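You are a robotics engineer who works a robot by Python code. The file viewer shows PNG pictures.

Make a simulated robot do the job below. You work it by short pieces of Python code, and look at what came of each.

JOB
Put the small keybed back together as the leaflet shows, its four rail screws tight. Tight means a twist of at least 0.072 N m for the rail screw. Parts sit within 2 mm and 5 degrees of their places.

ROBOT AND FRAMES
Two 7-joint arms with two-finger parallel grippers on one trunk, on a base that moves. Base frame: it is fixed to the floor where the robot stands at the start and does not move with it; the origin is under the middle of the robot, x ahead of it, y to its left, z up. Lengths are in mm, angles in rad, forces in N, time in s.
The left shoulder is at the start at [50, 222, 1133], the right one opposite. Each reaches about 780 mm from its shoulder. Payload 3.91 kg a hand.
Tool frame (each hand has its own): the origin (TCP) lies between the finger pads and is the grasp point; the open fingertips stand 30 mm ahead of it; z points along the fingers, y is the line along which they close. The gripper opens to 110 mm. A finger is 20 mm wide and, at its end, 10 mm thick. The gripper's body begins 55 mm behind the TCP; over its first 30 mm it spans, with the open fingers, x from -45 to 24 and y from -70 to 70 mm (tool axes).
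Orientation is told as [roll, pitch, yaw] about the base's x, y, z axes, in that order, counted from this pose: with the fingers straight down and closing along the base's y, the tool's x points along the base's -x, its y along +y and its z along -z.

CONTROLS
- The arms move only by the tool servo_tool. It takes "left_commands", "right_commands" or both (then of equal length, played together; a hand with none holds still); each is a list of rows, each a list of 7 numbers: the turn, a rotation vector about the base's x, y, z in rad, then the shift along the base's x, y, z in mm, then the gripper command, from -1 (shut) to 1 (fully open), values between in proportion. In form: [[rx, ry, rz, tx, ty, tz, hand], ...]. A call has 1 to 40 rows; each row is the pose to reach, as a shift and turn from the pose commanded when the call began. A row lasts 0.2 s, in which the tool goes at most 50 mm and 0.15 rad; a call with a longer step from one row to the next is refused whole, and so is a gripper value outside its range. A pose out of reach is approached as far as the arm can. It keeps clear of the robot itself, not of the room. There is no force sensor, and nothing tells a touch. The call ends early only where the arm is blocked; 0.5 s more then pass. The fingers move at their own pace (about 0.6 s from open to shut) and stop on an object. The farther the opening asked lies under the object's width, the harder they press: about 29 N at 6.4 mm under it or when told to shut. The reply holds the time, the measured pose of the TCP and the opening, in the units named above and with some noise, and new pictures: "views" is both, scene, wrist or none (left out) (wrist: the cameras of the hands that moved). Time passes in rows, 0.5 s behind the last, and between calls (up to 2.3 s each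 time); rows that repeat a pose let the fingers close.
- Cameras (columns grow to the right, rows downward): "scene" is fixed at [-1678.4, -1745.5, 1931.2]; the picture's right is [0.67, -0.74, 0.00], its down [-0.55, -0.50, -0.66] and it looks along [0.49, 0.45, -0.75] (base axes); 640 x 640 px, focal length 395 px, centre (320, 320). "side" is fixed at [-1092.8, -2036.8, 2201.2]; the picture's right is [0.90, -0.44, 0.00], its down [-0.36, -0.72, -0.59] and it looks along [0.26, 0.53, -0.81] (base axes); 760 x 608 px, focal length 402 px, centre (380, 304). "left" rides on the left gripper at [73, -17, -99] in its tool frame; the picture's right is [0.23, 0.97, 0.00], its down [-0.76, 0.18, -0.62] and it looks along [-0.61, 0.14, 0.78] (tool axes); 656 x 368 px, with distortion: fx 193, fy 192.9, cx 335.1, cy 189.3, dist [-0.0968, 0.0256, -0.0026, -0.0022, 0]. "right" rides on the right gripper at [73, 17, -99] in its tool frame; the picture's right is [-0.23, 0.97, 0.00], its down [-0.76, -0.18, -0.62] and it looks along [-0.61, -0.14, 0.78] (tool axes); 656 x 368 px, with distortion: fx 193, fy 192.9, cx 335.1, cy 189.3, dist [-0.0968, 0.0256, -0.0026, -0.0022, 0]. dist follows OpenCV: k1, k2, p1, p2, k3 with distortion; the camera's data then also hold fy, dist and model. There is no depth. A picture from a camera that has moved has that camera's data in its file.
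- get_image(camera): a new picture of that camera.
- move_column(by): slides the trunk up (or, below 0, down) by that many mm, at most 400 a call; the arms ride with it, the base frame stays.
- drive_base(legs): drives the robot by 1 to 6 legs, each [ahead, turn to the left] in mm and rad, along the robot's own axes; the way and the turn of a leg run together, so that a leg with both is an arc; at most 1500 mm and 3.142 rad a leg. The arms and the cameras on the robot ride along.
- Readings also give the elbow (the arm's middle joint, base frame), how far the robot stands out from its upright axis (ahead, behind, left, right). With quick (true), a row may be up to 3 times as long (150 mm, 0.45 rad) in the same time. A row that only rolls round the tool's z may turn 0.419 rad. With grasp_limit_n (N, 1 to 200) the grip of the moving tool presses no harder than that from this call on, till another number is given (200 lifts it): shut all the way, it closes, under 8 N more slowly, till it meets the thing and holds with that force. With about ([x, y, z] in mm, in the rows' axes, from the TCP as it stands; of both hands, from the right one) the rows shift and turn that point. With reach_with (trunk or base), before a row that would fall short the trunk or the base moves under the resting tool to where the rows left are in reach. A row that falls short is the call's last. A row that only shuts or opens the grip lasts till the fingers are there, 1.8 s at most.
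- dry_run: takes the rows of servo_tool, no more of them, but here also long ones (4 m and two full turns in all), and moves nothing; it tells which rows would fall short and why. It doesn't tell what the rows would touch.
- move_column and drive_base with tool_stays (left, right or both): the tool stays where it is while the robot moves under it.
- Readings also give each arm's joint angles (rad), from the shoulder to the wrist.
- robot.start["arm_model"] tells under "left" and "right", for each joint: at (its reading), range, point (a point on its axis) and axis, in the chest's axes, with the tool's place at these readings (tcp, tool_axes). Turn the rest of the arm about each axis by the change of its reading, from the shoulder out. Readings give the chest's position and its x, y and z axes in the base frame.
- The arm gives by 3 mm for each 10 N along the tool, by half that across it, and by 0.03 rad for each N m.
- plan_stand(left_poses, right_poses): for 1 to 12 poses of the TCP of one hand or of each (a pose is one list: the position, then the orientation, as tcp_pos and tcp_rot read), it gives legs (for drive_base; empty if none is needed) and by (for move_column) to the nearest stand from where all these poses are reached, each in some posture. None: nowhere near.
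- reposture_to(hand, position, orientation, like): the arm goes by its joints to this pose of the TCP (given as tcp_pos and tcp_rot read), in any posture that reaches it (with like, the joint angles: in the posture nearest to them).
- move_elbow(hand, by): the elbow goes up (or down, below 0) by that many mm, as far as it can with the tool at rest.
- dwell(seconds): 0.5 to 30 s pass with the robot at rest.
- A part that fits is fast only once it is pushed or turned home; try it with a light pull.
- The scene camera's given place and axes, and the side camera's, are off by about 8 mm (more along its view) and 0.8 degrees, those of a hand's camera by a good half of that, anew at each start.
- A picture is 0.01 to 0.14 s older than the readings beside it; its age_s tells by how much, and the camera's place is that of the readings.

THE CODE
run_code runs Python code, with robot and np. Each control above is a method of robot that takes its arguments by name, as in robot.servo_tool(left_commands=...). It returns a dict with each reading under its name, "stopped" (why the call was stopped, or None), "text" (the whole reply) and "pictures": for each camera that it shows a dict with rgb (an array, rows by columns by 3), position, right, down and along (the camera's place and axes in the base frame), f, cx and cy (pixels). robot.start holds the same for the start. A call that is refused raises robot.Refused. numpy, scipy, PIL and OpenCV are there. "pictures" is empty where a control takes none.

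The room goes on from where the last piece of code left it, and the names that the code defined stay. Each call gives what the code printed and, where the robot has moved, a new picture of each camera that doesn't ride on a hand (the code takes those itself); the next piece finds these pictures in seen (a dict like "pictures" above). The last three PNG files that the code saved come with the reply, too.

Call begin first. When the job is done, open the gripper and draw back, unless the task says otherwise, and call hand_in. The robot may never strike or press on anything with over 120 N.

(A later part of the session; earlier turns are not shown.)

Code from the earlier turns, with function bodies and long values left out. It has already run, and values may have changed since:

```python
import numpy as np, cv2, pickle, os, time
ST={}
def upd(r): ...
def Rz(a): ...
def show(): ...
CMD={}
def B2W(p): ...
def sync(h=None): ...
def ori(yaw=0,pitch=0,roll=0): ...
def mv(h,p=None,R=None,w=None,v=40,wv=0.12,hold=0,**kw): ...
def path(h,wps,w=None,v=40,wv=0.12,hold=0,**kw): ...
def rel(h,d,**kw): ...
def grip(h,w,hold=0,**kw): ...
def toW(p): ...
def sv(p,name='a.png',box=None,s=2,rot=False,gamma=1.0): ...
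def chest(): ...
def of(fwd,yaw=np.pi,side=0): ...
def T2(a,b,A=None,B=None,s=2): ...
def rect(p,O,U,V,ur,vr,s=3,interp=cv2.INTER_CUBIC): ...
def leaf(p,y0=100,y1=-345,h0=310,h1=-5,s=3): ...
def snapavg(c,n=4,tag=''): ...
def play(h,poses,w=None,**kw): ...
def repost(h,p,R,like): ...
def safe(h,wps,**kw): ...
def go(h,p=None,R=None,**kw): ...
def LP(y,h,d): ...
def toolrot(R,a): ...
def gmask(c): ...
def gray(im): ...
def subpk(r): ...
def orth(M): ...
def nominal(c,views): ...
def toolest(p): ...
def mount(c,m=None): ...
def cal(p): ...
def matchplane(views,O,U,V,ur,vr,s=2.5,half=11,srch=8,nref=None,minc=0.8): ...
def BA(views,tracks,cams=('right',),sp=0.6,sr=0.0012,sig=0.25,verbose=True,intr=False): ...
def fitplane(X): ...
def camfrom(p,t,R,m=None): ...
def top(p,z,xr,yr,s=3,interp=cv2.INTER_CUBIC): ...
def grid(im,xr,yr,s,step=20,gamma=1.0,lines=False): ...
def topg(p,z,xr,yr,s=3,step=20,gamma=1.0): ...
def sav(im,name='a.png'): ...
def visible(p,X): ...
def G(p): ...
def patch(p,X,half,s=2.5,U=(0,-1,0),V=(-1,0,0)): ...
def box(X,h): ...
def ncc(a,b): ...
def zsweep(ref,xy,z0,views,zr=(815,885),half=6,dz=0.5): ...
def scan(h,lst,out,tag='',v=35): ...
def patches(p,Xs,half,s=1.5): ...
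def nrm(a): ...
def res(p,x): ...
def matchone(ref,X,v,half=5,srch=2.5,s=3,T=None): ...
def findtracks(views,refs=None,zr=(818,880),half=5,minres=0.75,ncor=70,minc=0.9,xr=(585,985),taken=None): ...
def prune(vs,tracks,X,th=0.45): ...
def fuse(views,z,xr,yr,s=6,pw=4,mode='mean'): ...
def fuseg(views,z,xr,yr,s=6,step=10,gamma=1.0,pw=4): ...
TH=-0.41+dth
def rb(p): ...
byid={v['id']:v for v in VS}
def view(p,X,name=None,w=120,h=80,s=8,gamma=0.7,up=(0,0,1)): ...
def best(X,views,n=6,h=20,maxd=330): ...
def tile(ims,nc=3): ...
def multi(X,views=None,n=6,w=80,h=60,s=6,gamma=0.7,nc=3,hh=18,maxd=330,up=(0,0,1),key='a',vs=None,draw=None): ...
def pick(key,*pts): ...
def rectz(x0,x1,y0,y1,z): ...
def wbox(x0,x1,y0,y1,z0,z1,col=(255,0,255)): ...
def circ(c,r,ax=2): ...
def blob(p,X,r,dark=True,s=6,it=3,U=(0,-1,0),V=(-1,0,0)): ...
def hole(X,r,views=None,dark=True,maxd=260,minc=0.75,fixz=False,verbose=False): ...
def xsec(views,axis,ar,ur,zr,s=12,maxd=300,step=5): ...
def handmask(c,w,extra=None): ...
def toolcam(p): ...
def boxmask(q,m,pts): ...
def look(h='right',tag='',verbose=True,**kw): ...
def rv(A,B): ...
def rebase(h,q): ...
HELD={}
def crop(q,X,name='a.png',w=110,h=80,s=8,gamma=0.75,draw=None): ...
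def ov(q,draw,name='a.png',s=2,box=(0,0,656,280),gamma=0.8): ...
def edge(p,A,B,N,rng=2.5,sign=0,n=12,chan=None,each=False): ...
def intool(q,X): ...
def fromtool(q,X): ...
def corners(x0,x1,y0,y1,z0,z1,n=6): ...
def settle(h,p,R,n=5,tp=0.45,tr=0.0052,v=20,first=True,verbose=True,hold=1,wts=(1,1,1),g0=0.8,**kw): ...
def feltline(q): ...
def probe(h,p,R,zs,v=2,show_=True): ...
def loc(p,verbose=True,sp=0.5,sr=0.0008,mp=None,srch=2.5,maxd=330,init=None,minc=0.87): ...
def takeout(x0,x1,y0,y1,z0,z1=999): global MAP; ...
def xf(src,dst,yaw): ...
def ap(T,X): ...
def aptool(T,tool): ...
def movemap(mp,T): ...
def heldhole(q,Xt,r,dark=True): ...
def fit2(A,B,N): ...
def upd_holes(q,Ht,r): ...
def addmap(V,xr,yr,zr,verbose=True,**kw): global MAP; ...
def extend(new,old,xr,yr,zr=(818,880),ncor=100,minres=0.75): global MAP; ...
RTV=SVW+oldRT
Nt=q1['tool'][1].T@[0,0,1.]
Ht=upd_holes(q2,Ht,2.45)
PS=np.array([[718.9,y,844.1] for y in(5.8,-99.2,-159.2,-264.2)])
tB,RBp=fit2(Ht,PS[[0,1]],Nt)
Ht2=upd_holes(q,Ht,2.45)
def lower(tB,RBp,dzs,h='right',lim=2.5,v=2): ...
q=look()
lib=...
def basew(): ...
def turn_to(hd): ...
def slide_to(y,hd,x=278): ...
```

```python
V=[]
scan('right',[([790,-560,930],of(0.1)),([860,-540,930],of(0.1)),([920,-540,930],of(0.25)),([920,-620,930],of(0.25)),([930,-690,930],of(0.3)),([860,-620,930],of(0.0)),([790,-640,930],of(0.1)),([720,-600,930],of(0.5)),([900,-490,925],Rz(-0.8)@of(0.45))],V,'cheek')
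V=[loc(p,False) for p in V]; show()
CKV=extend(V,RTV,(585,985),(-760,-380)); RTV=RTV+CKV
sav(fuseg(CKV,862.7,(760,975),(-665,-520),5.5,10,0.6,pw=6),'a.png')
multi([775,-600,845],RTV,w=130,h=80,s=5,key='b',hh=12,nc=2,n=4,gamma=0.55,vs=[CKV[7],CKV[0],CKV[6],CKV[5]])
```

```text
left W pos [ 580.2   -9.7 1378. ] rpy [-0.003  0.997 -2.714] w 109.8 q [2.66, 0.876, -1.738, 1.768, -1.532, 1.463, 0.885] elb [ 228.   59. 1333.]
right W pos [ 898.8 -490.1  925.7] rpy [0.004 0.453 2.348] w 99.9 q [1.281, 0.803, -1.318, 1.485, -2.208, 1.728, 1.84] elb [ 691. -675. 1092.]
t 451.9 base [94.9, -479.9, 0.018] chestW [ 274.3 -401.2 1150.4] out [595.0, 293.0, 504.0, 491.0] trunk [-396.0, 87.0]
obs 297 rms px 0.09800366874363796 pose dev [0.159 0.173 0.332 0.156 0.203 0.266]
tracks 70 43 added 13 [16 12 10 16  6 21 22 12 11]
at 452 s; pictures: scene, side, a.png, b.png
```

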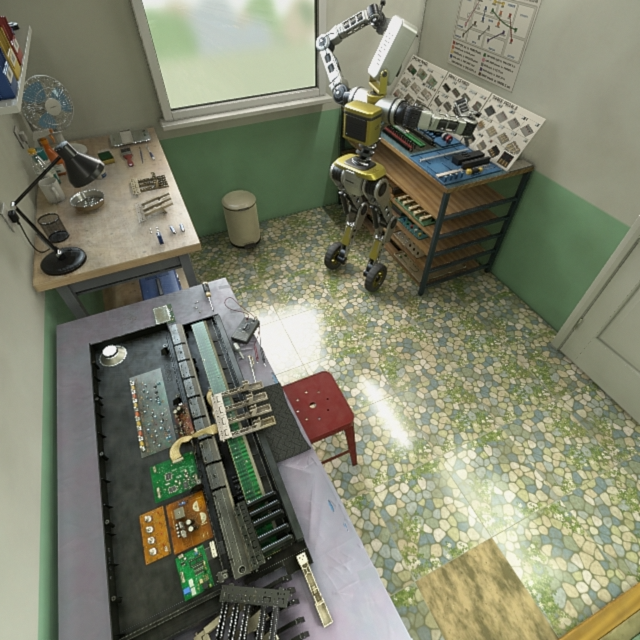

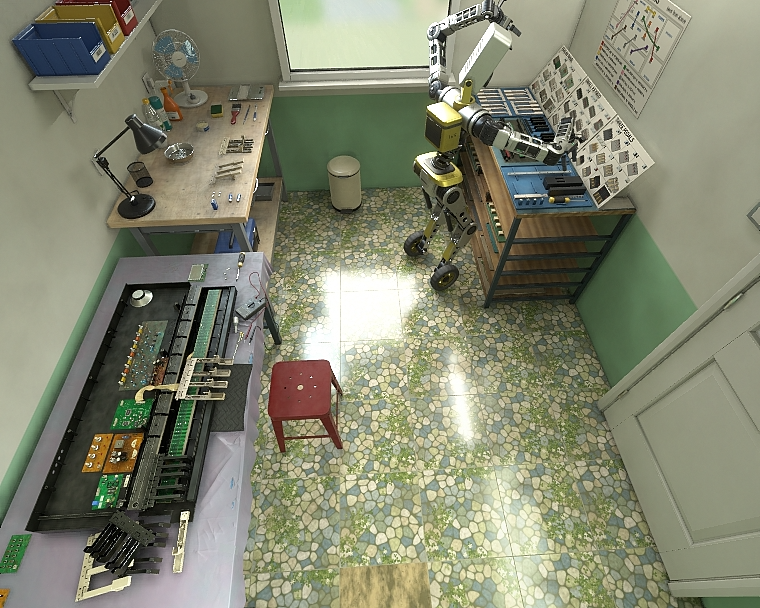

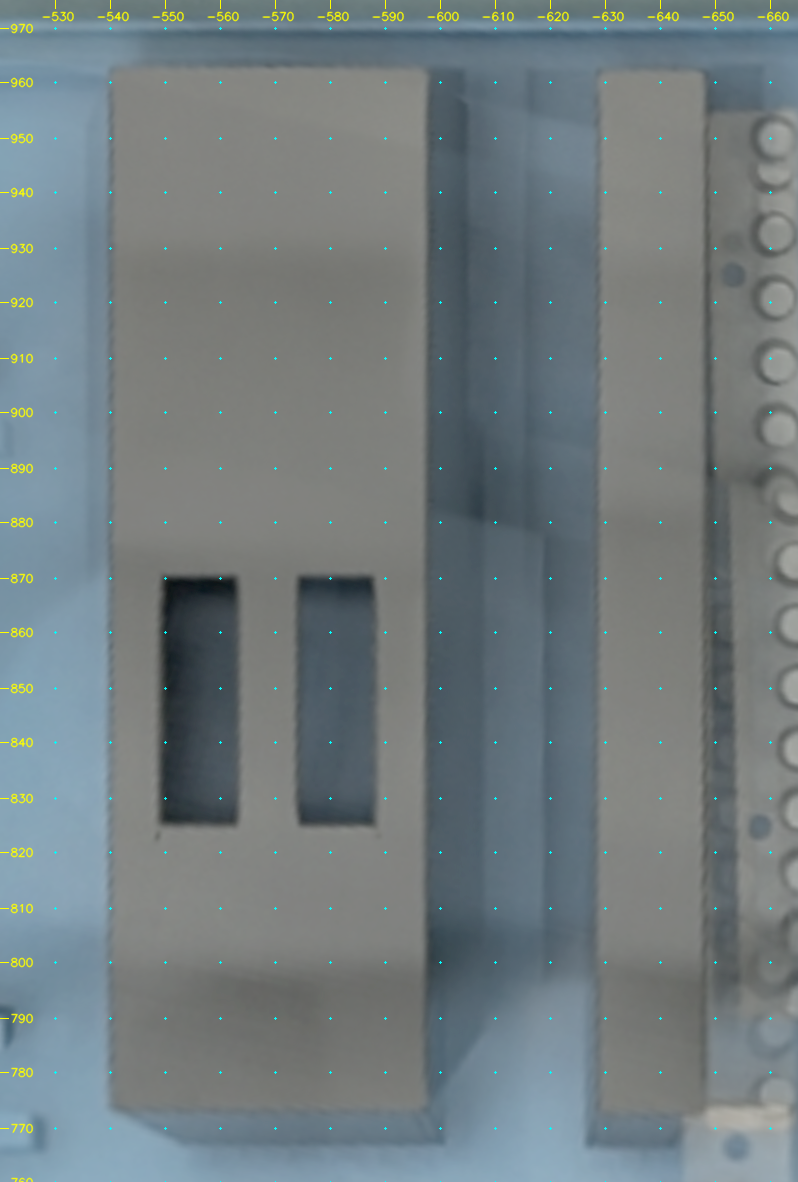

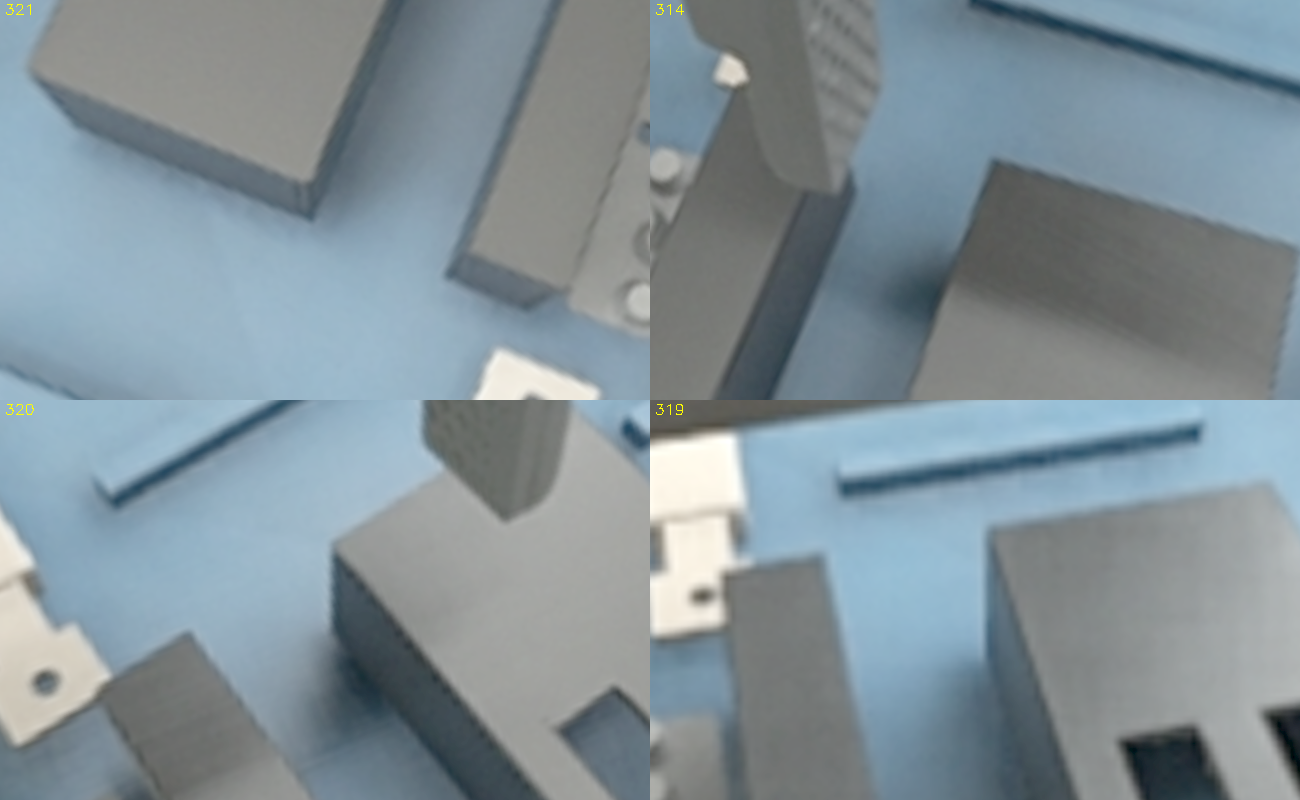

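```python
RP=ori(np.pi)
go('right',[867.6,-638.6,930],RP,w=27,v=25)
q=settle('right',[867.6,-638.6,900],RP,v=12,n=3)
q0=settle('right',[867.6,-638.6,877],RP,v=6,g0=0.6,n=2,tp=0.6)
NC=takeout(765,968,-650,-626,835)
print(grip('right',0,hold=2,grasp_limit_n=15)); q1=look()
path('right',[(CMD['right'][0]+[0,0,4],None),(CMD['right'][0]+[0,15,4],None),(CMD['right'][0]+[0,15,-0.5],None)],v=3,hold=1); q2=look()
print(grip('right',25,hold=2)); rel('right',[0,0,35],v=8,hold=1); q=look()
print(hole([924.3,-656.7,826.5],2.45,RTV),hole([819.5,-658.8,826.5],2.45,RTV))
sv(q,'a.png')
```

```text
settle 323 n 9 err [ 0.77 -0.25  0.19] [-0.5  0.8  2.5]
 settle 324 n 9 err [-0.15  0.32  0.05] [-0.4  0.4  1.7]
 settle 325 n 7 err [-0.29 -0.15 -0.24] [-1.1  0.   1.6]
19.5
loc 326 n 6 / 11 d [-0.68  0.07  0.35] sd [0.09 0.1  0.21] tool [ 867.36 -638.73  876.71] -cmd [-0.24 -0.13 -0.29] [-1.1 -0.1  1.7]
loc 327 n 6 / 8 d [-0.8   0.07  0.5 ] sd [0.1  0.11 0.17] tool [ 867.4  -623.36  876.72] -cmd [-0.2   0.24  0.22] [-0.1  0.1  2.4]
25.5
loc 328 n 7 / 10 d [ 0.29 -0.45  0.1 ] sd [0.12 0.13 0.28] tool [ 866.94 -623.14  910.51] -cmd [-0.66  0.46 -0.99] [-0.9 -0.2  1.6]
(array([ 924.24, -656.79,  826.72]), 2.7, 9, 0.4) (array([ 819.48, -658.91,  826.89]), 2.63, 9, 0.3)
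at 463 s; pictures: scene, side, a.png
```

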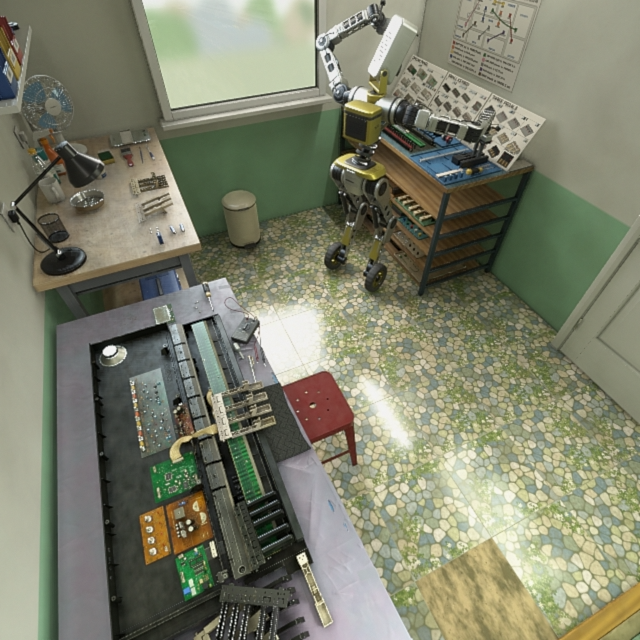

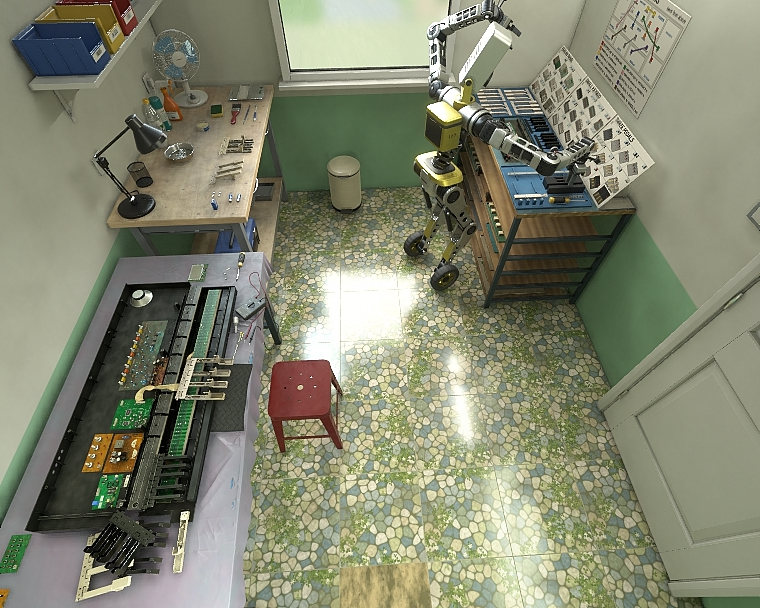

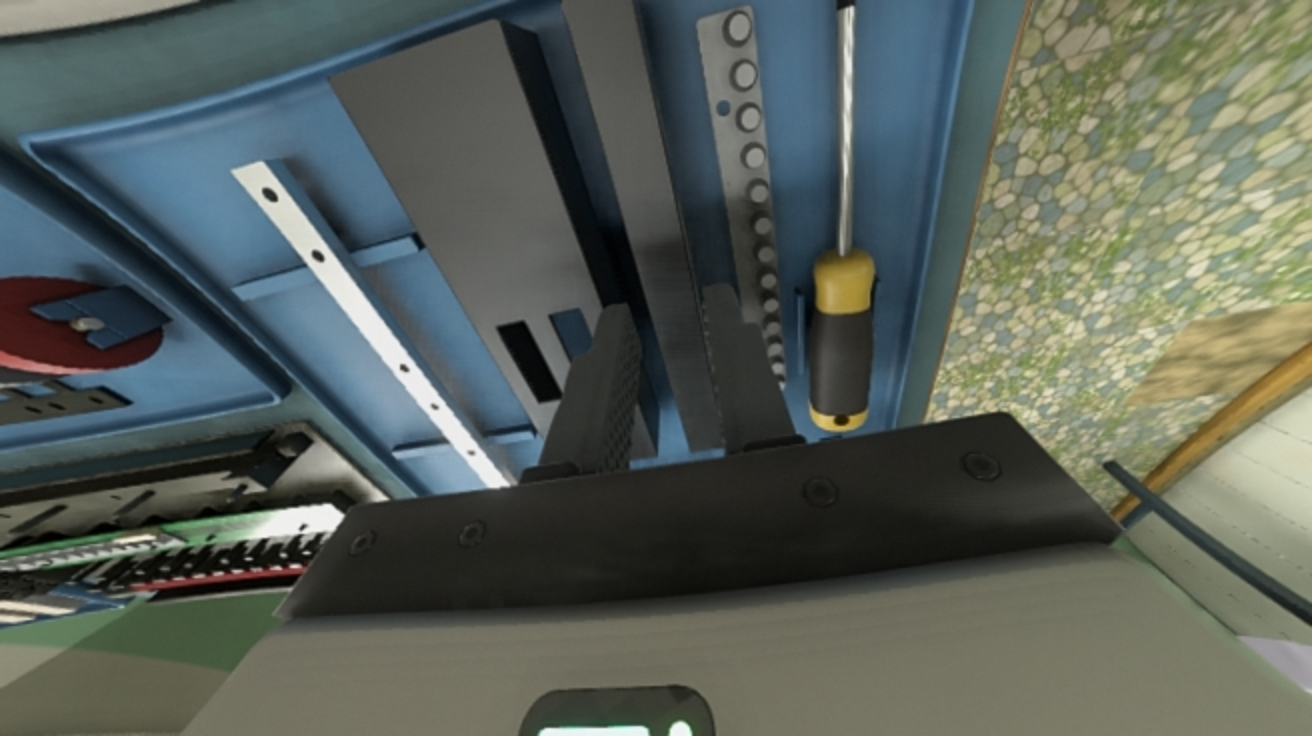

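```python
RS=ori(np.pi+0.020); tS=np.array([876,-663.2,854.6])
q=settle('right',tS+[0,0,45],RS,v=12,n=4)
q=settle('right',tS+[0,0,12],RS,v=6,n=3,g0=0.6)
q0=lower(tS,RS,(5,2,0.5,-0.5),lim=0.8)
ov(q0,[],s=4,box=(220,0,440,250));
```

```text
settle 329 n 5 err [ 0.27 -0.96 -0.76] [1.9 2.4 0.5]
 settle 330 n 5 err [-0.52  0.59  0.01] [1.9 1.7 0.9]
 settle 331 n 5 err [ 0.11 -0.79  0.34] [ 1.1  0.4 -0.1]
 settle 332 n 5 err [-0.46  0.51  0.53] [0.9 0.6 0.4]
 settle 333 n 3 err [ 0.19 -0.3   0.38] [1.2 1.7 0.5]
5 [0.06 0.53 5.75] 2 [ 0.4  0.4 -0.1] 25.5
2 [0.05 0.8  3.05] 2 [ 0.6 -0.3  1.1] 25.5
at 469 s; pictures: scene, side, a.png
```

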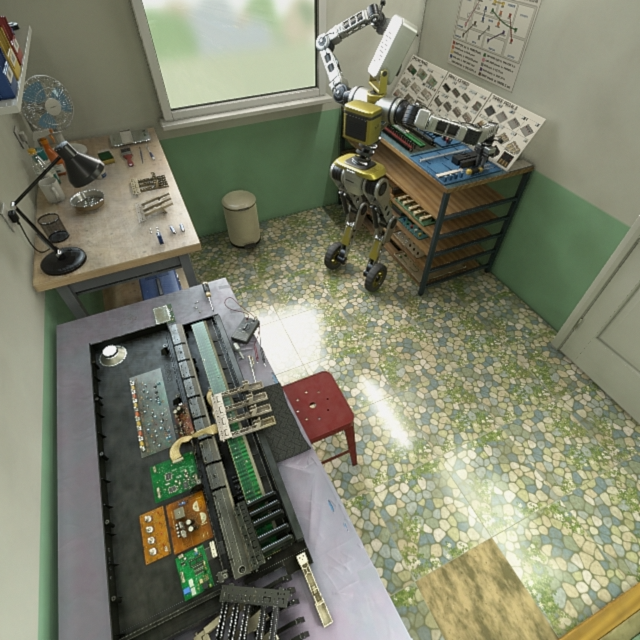

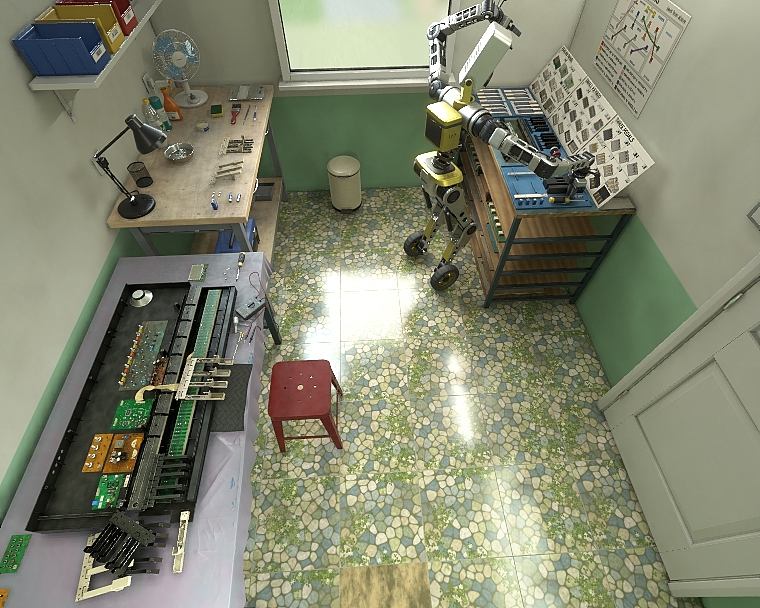

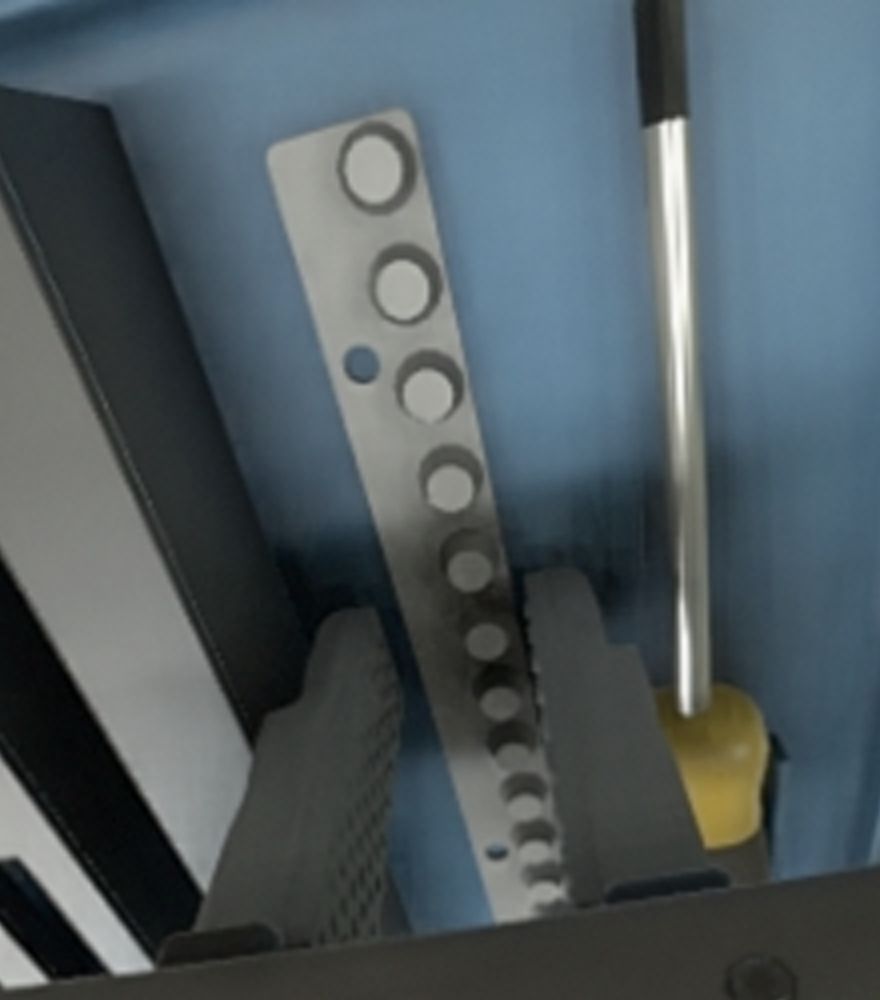

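```python
CMD['right']=(CMD['right'][0]+[0,0.5,0],CMD['right'][1])
q0=lower(tS,RS,(0,-1,-2),lim=2.5)
mv('right',tS+[0,0,-1],RS,v=2,hold=1); q0=look()
takeout(775,957,-677,-649,820,840)
print(grip('right',0,hold=2,grasp_limit_n=15)); q1=look()
HELD['right']=[corners(-70,85,-11,11,21,30)]
rel('right',[0,0,15],v=3,hold=1); q2=look(); print(ST['right_width'])
Ht=intool(q1,[[924.24,-656.79,826.7],[819.4,-658.91,826.7]]); Nt=q1['tool'][1].T@[0,0,1.]; print(Ht)
Ht=upd_holes(q2,Ht,2.55)
tq=toolcam(q2)
for x in(15,40,65): print(x,round(-10.2+edge(tq,(x,-10.2,Ht[0,2]),(x+10,-10.2,Ht[0,2]),(0,1,0),sign=1),2),round(10.2+edge(tq,(x,10.2,Ht[0,2]),(x+10,10.2,Ht[0,2]),(0,1,0),sign=-1),2))
ov(tq,[(circ(h,2.5),(255,0,255)) for h in Ht],s=4,box=(220,0,440,250));
```

```text
0 [-0.46 -0.51  0.31] 0 [ 0.9  1.  -0.3] 25.5
-1 [-0.81 -0.3  -0.35] 3 [ 0.9  0.2 -0.5] 25.5
-2 [-1.38  0.36 -0.38] 1 [-1.1 -0.3  1.3] 25.5
loc 339 n 1 / 4 d [ 0.66 -0.06  0.31] sd [0.25 0.21 0.25] tool [ 874.64 -662.83  854.21] -cmd [-1.36  0.37  0.61] [-0.9 -0.4  1.3]
19.1
loc 340 only 2 tool [ 873.64 -662.64  853.91] -cmd [-2.36  0.56  0.31]
loc 341 n 3 / 3 d [-0.29 -0.55  0.27] sd [0.08 0.11 0.21] tool [ 875.2  -663.76  868.52] -cmd [-0.8  -0.56 -0.08] [ 1.5 -1.  -0. ]
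19.1
[[ 50.714  -4.766  27.216]
 [-54.147  -4.947  27.199]]
[(array([49.729, -5.481, 27.216]), np.float64(2.64), 0.02), (array([-55.154,  -5.405,  27.199]), np.float64(2.42), 0.03)]
15 -10.52 9.63
40 -10.52 9.67
65 -10.47 9.68
at 473 s; pictures: scene, side, a.png
```

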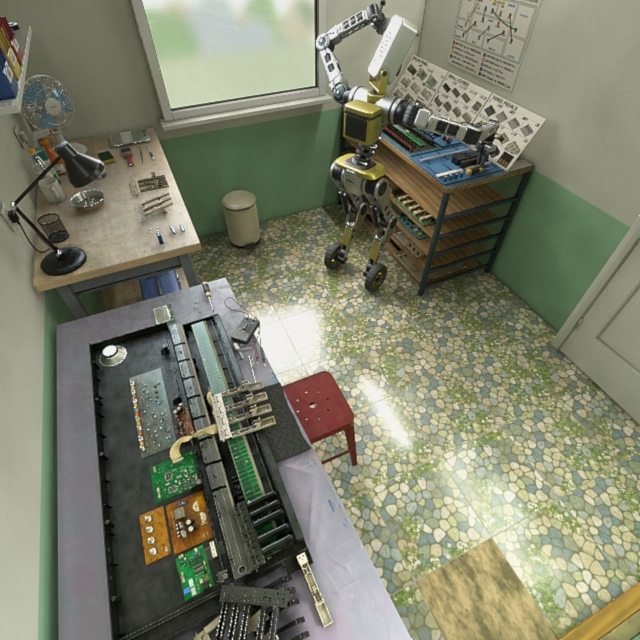

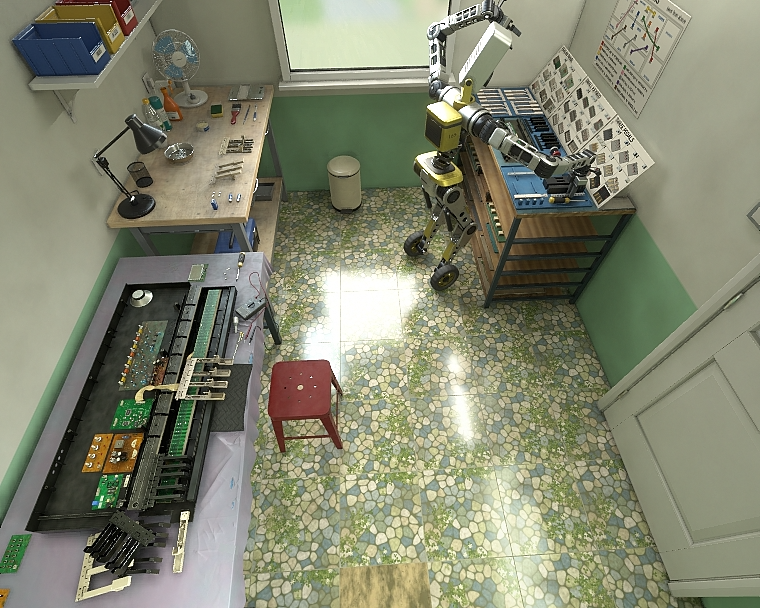

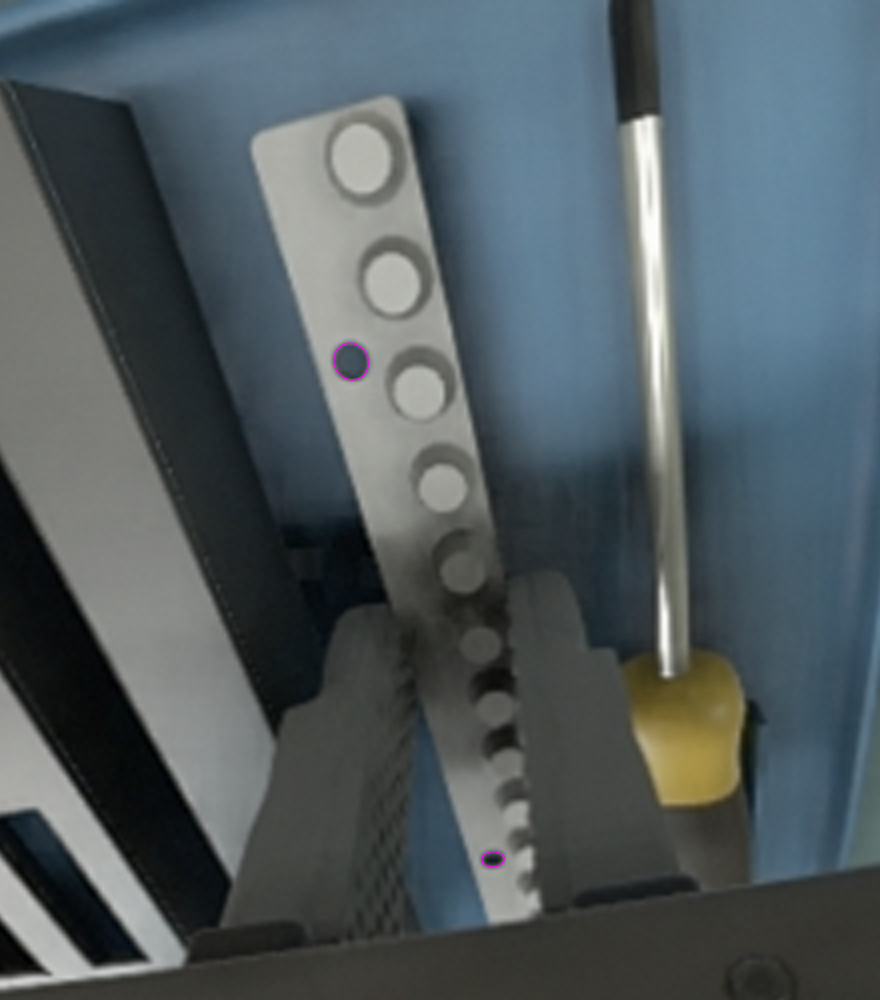

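```python
tB,RBp=fit2(Ht,PS[[2,3]],Nt); print(tB,rv(RBp,ori(1.5*np.pi))*1000)
safe('right',[(CMD['right'][0]+[0,0,70],None),([790,-450,940],ori(1.25*np.pi)),([tB[0],tB[1],940],RBp)],v=25,wv=0.1)
q=settle('right',tB+[0,0,25],RBp,v=10,n=3)
Ht2=upd_holes(q,Ht,2.5)
q=settle('right',tB+[0,0,11],RBp,v=5,g0=0.6); print(fromtool(q,Ht2))
q=lower(tB,RBp,(8,6,4,2,0))
ov(q,[([p+[0,0,5]],(255,0,255)) for p in PS],s=4,box=(220,0,440,250));
```

```text
[ 724.32  -208.996  871.313] [ 0.157 -0.91  -0.721]
 settle 342 n 4 err [-0.2   0.01 -0.44] [ 1.7  3.5 -0.2]
[(array([49.824, -5.478, 27.216]), np.float64(2.61), 0.02), (array([-54.926,  -5.603,  27.199]), np.float64(2.2), 0.15)]
 settle 343 n 2 err [ 0.2  -0.6  -0.02] [1.5 2.9 0.5]
 settle 344 n 4 err [-0.65  0.09 -0.21] [ 1.   2.4 -0.1]
 settle 345 n 5 err [ 0.05  0.44 -0.22] [2.6 3.3 1.2]
[[ 718.799 -158.661  855.022]
 [ 718.725 -263.41   854.754]]
8 [0.31 0.18 8.07] 3 [1.2 3.7 0.9] 19.1
6 [0.46 1.22 5.84] 4 [0.9 3.7 1.4] 19.1
4 [-0.18  0.33  3.52] 4 [1.4 3.8 0.3] 19.1
2 [0.06 0.59 1.85] 3 [-1.4  2.9  0.1] 19.1
0 [-0.17  0.6  -0.3 ] 3 [0.3 2.5 1.8] 19.1
at 485 s; pictures: scene, side, a.png
```

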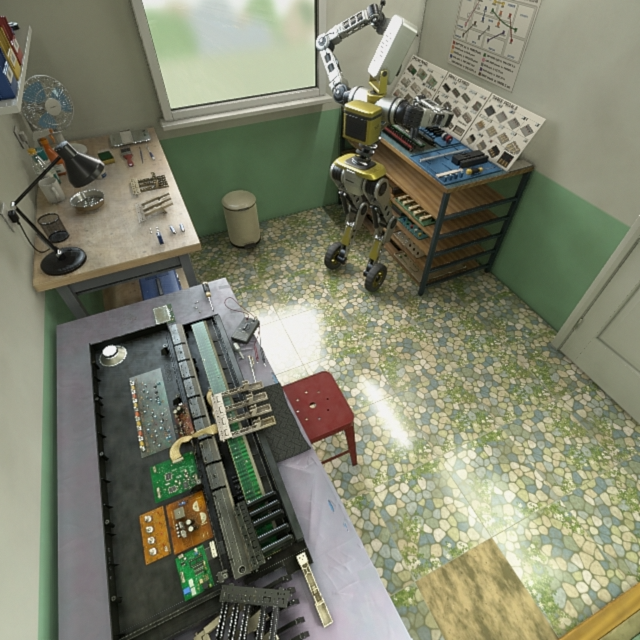

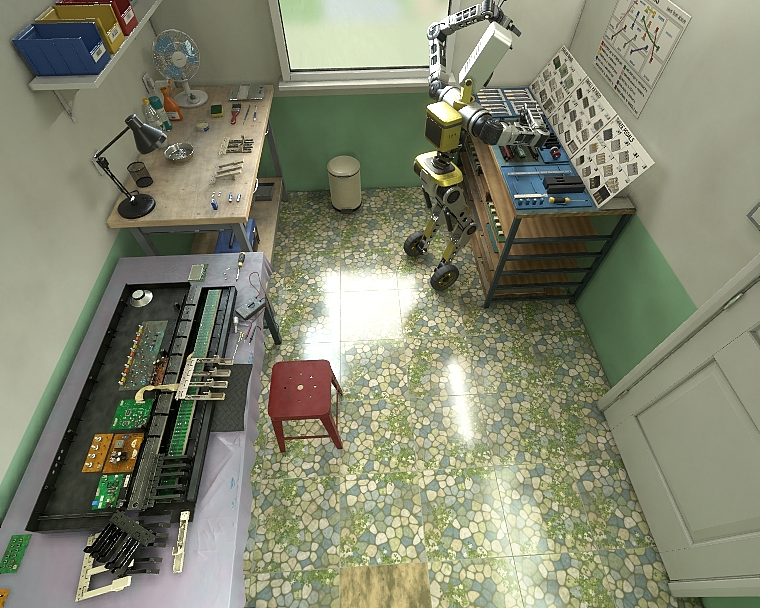

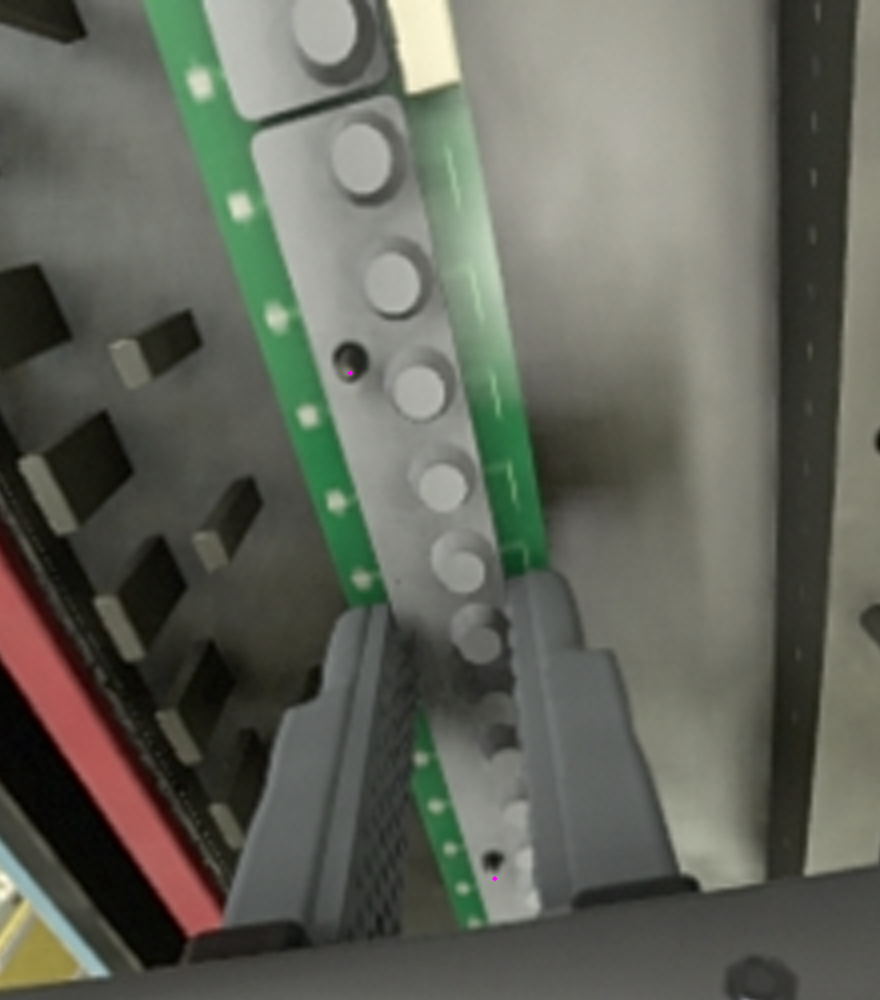

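```python
mv('right',tB+[0,0,1.5],RBp,v=2); print(grip('right',25,hold=2)); HELD['right']=None
rel('right',[0,0,25],v=8); grip('right',0)
takeout(712,736,-315,-128,835,860)
for y in(-178,-260):
    mv('right',[727,y,892],RBp,v=15,hold=1); probe('right',[727,y],RBp,[883,880,878.5,877.5,884]); rel('right',[0,0,10],v=8)
rel('right',[0,0,30],v=10); grip('right',100)
go('right',[740,-220,915],of(0.15),v=20,hold=1); q=look()
sav(topg(q,844.1,(690,760),(-330,-110),6,10,0.8),'a.png')
go('right',[720,-400,1000],of(0.1),v=30)
slide_to(-235,0.66,x=275); show()
```

```text
24.9
probe [ 727 -178] 883.0>882.8(8) 880.0>880.9(7) 878.5>879.0(3) 877.5>879.0(6) 884.0>885.0(4)
probe [ 727 -260] 883.0>883.4(5) 880.0>881.0(5) 878.5>879.6(4) 877.5>879.6(4) 884.0>883.8(6)
loc 361 n 5 / 17 d [ 0.29 -0.8   0.06] sd [0.16 0.2  0.18] tool [ 740.66 -218.6   915.64] -cmd [0.66 1.4  0.64] [-2.7  1.3 -2.8]
base [ 275.09 -236.79    0.66]
left W pos [ 480.3  216.7 1379.2] rpy [ 0.001  0.997 -2.479] w 109.8 q [2.655, 0.885, -1.738, 1.784, -1.539, 1.461, 0.892] elb [ 123.  202. 1331.]
right W pos [ 707.2 -132.5 1000.9] rpy [ 0.001  0.105 -2.905] w 100.1 q [1.4, 0.831, -1.248, 2.039, -1.695, 1.801, 1.59] elb [ 748. -412. 1123.]
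t 516.5 base [161.6, -328.2, 0.262] chestW [ 275.1 -236.8 1155.3] out [479.0, 293.0, 506.0, 495.0] trunk [-397.0, 86.0]
at 516 s; pictures: scene, side, a.png
```

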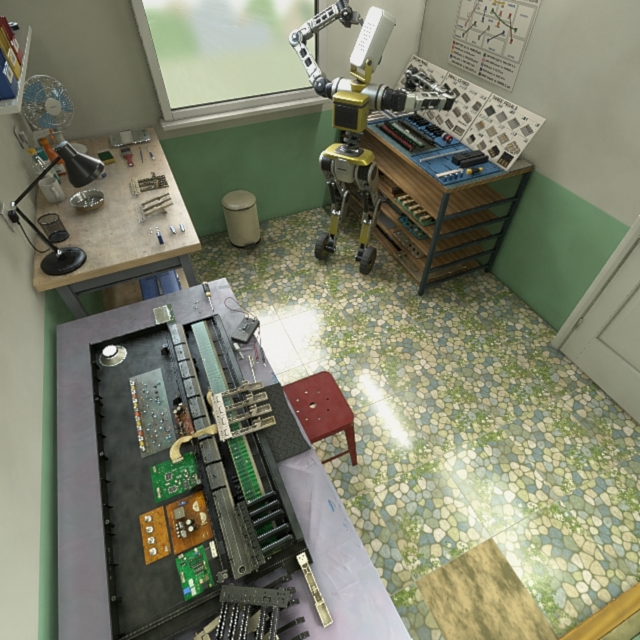

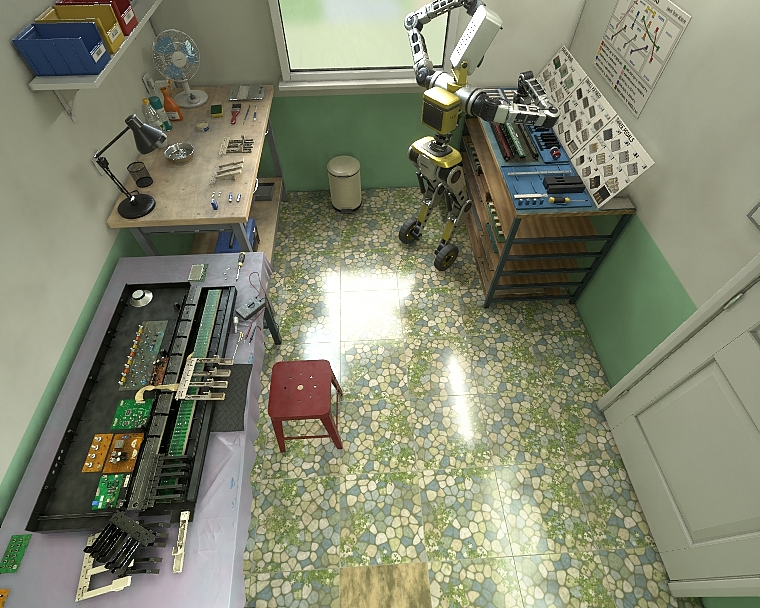

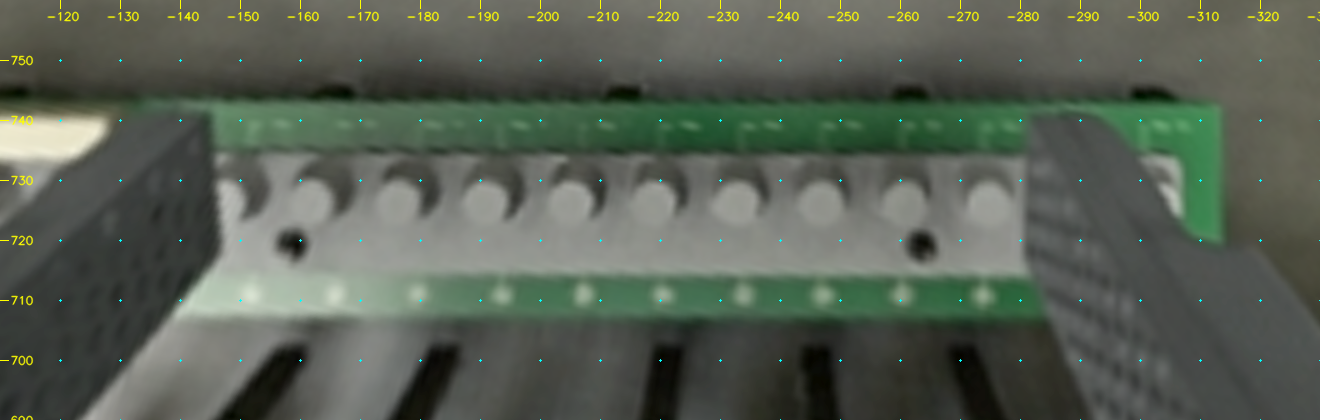

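```python
V=[]
scan('right',[([700,70,900],ori(1.5*np.pi)),([697,20,900],ori(1.5*np.pi)),([697,-10,900],Rz(1.57)@of(0.5)),([697,30,895],Rz(1.57)@of(1.0)),([660,70,900],of(0.1)),([720,70,900],of(0.1)),([620,70,900],of(0.5)),([780,70,910],of(0.1))],V,'fork')
V=[loc(p,False) for p in V]
old=[byid[i] for i in(42,43,44,48,49,50,51,52,53,54,55,85,86,87)]
FKV=extend(V,old,(585,985),(-20,300))
V=[]
go('right',[850,-200,960],of(0.2))
scan('right',[([880,-270,925],of(0.15)),([880,-325,925],of(0.15)),([930,-300,925],of(0.15)),([830,-300,925],of(0.3)),([910,-290,925],ori(1.5*np.pi)),([910,-380,925],Rz(1.57)@of(0.6)),([900,-230,925],Rz(-1.0)@of(0.6))],V,'wheel')
V=[loc(p,False) for p in V]
old=[byid[i] for i in(56,57,58,59,60,61,62,63,74,75)]
WHV=extend(V,old,(780,985),(-450,-100)); show()
multi([697,67,848],w=60,h=60,s=7,key='a',vs=FKV[:6],up=(1,0,0.01))
multi([911,-303,850],w=90,h=70,s=5,key='b',vs=[WHV[i] for i in(0,1,3,4,5,6)],up=(1,0,0.01))
```

```text
obs 789 rms px 0.089618783137544 pose dev [0.634 0.636 0.494 0.152 0.288 0.318]
tracks 160 117 added 44 [20 24 45 52 44 50 25 37]
obs 180 rms px 0.09188857619506455 pose dev [0.248 0.135 0.464 0.282 0.256 0.262]
tracks 87 42 added 16 [22 23 10 14 13 10  6]
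left W pos [ 480.8  214.8 1378.5] rpy [ 0.001  0.997 -2.479] w 109.8 q [2.656, 0.883, -1.738, 1.782, -1.538, 1.461, 0.892] elb [ 124.  200. 1334.]
right W pos [ 900.4 -230.4  921.8] rpy [0.002 0.6   2.137] w 100.1 q [1.248, 0.808, -1.321, 1.447, -2.264, 1.934, 2.197] elb [ 740. -409. 1088.]
t 543.8 base [161.6, -328.2, 0.262] chestW [ 274.8 -236.5 1154.3] out [565.0, 293.0, 506.0, 492.0] trunk [-397.0, 86.0]
at 544 s; pictures: scene, side, a.png, b.png
```

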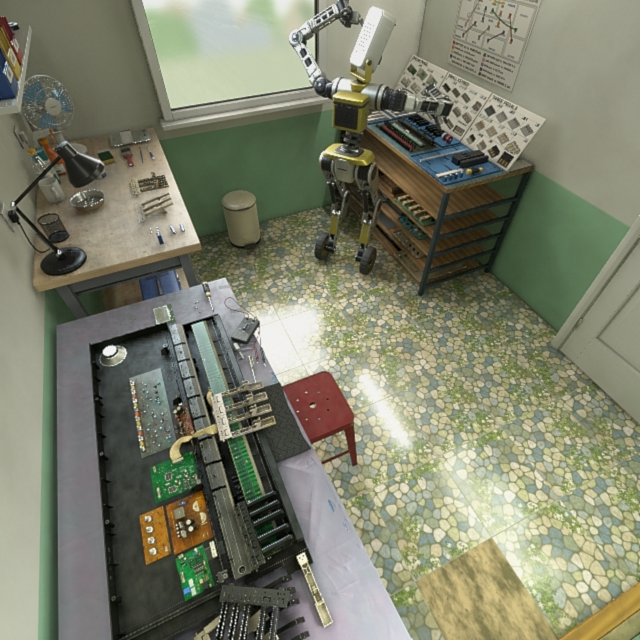

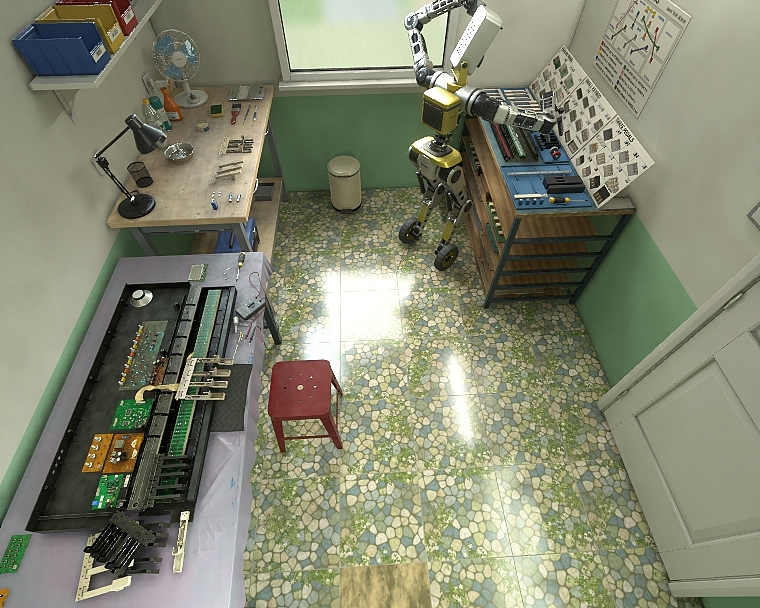

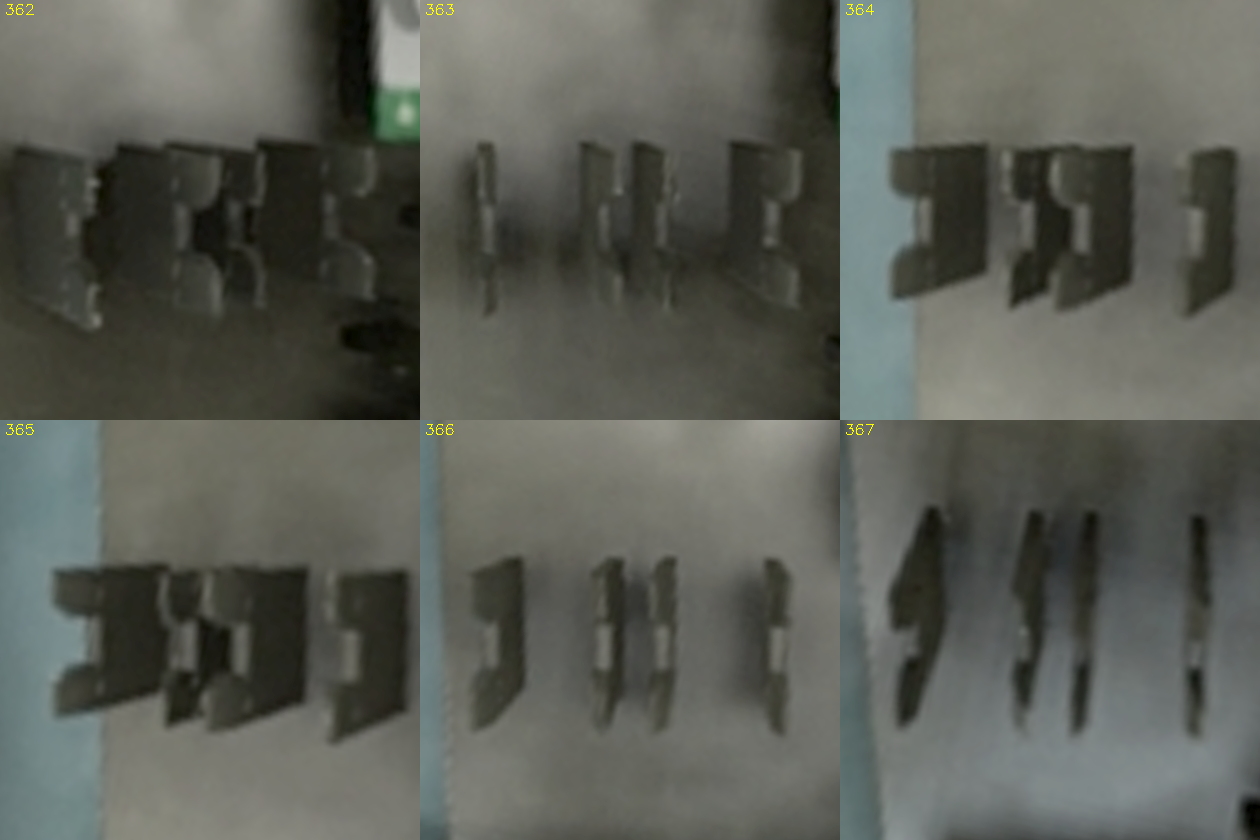

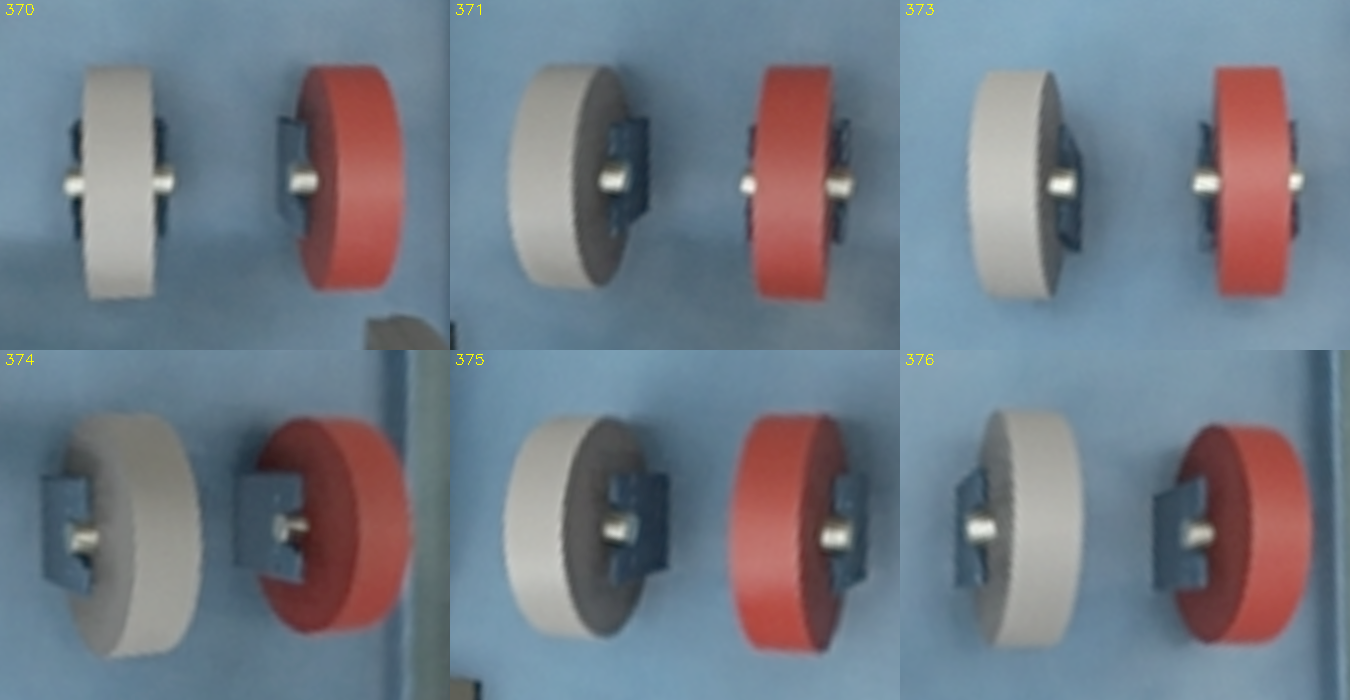

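```python
print('fork1',pick('a',(73,222),(488,226),(924,220),(93,642),(491,645)))
print('fork2',pick('a',(183,224),(603,225),(1026,228),(188,647),(603,647)))
print('fork3',pick('a',(234,222),(661,226),(1081,230),(241,649),(661,650)))
print('fork4',pick('a',(331,216),(772,223),(1195,231),(350,656),(777,648),(1196,652)))
print('top corner',pick('a',(893,152),(55,571),(473,571)),pick('a',(893,297),(57,715),(475,730)))
def wheeldraw(c,r=22,hw=6.5,ha=11,col=(0,255,255)):
    c=np.asarray(c,float); return [(circ(c+[0,s*hw,0],r,1),col) for s in(1,-1)]+[(circ(c+[0,s*ha,0],2.5,1),(255,0,255)) for s in(1,-1)]
print('grey L',pick('b',(74,184),(84,538),(982,527)),'grey R',pick('b',(163,181),(612,180),(1060,184),(617,529)))
print('red L',pick('b',(305,181),(1206,183),(1198,535)),'red R',pick('b',(839,185),(1297,181),(834,538)))
multi([911,-303,850],w=90,h=70,s=5,key='b',vs=[WHV[i] for i in(0,1,3,4,5,6)],up=(1,0,0.01),draw=wheeldraw([909.8,-281,852])+wheeldraw([909.5,-328,852]))
```

```text
fork1 (array([694.97,  87.27, 847.22]), 1.9)
fork2 (array([694.57,  70.9 , 847.33]), 0.7)
fork3 (array([694.41,  62.52, 847.13]), 0.6)
fork4 (array([694.57,  46.  , 847.55]), 0.4)
top corner (array([705.51,  87.73, 856.33]), 0.9) (array([684.22,  87.85, 856.27]), 0.3)
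grey L (array([ 909.8 , -273.52,  851.42]), 0.4) grey R (array([ 909.68, -290.16,  849.8 ]), 0.5)
red L (array([ 909.43, -319.25,  848.95]), 0.3) red R (array([ 909.58, -335.91,  851.65]), 1.2)
at 544 s; pictures: b.png
```

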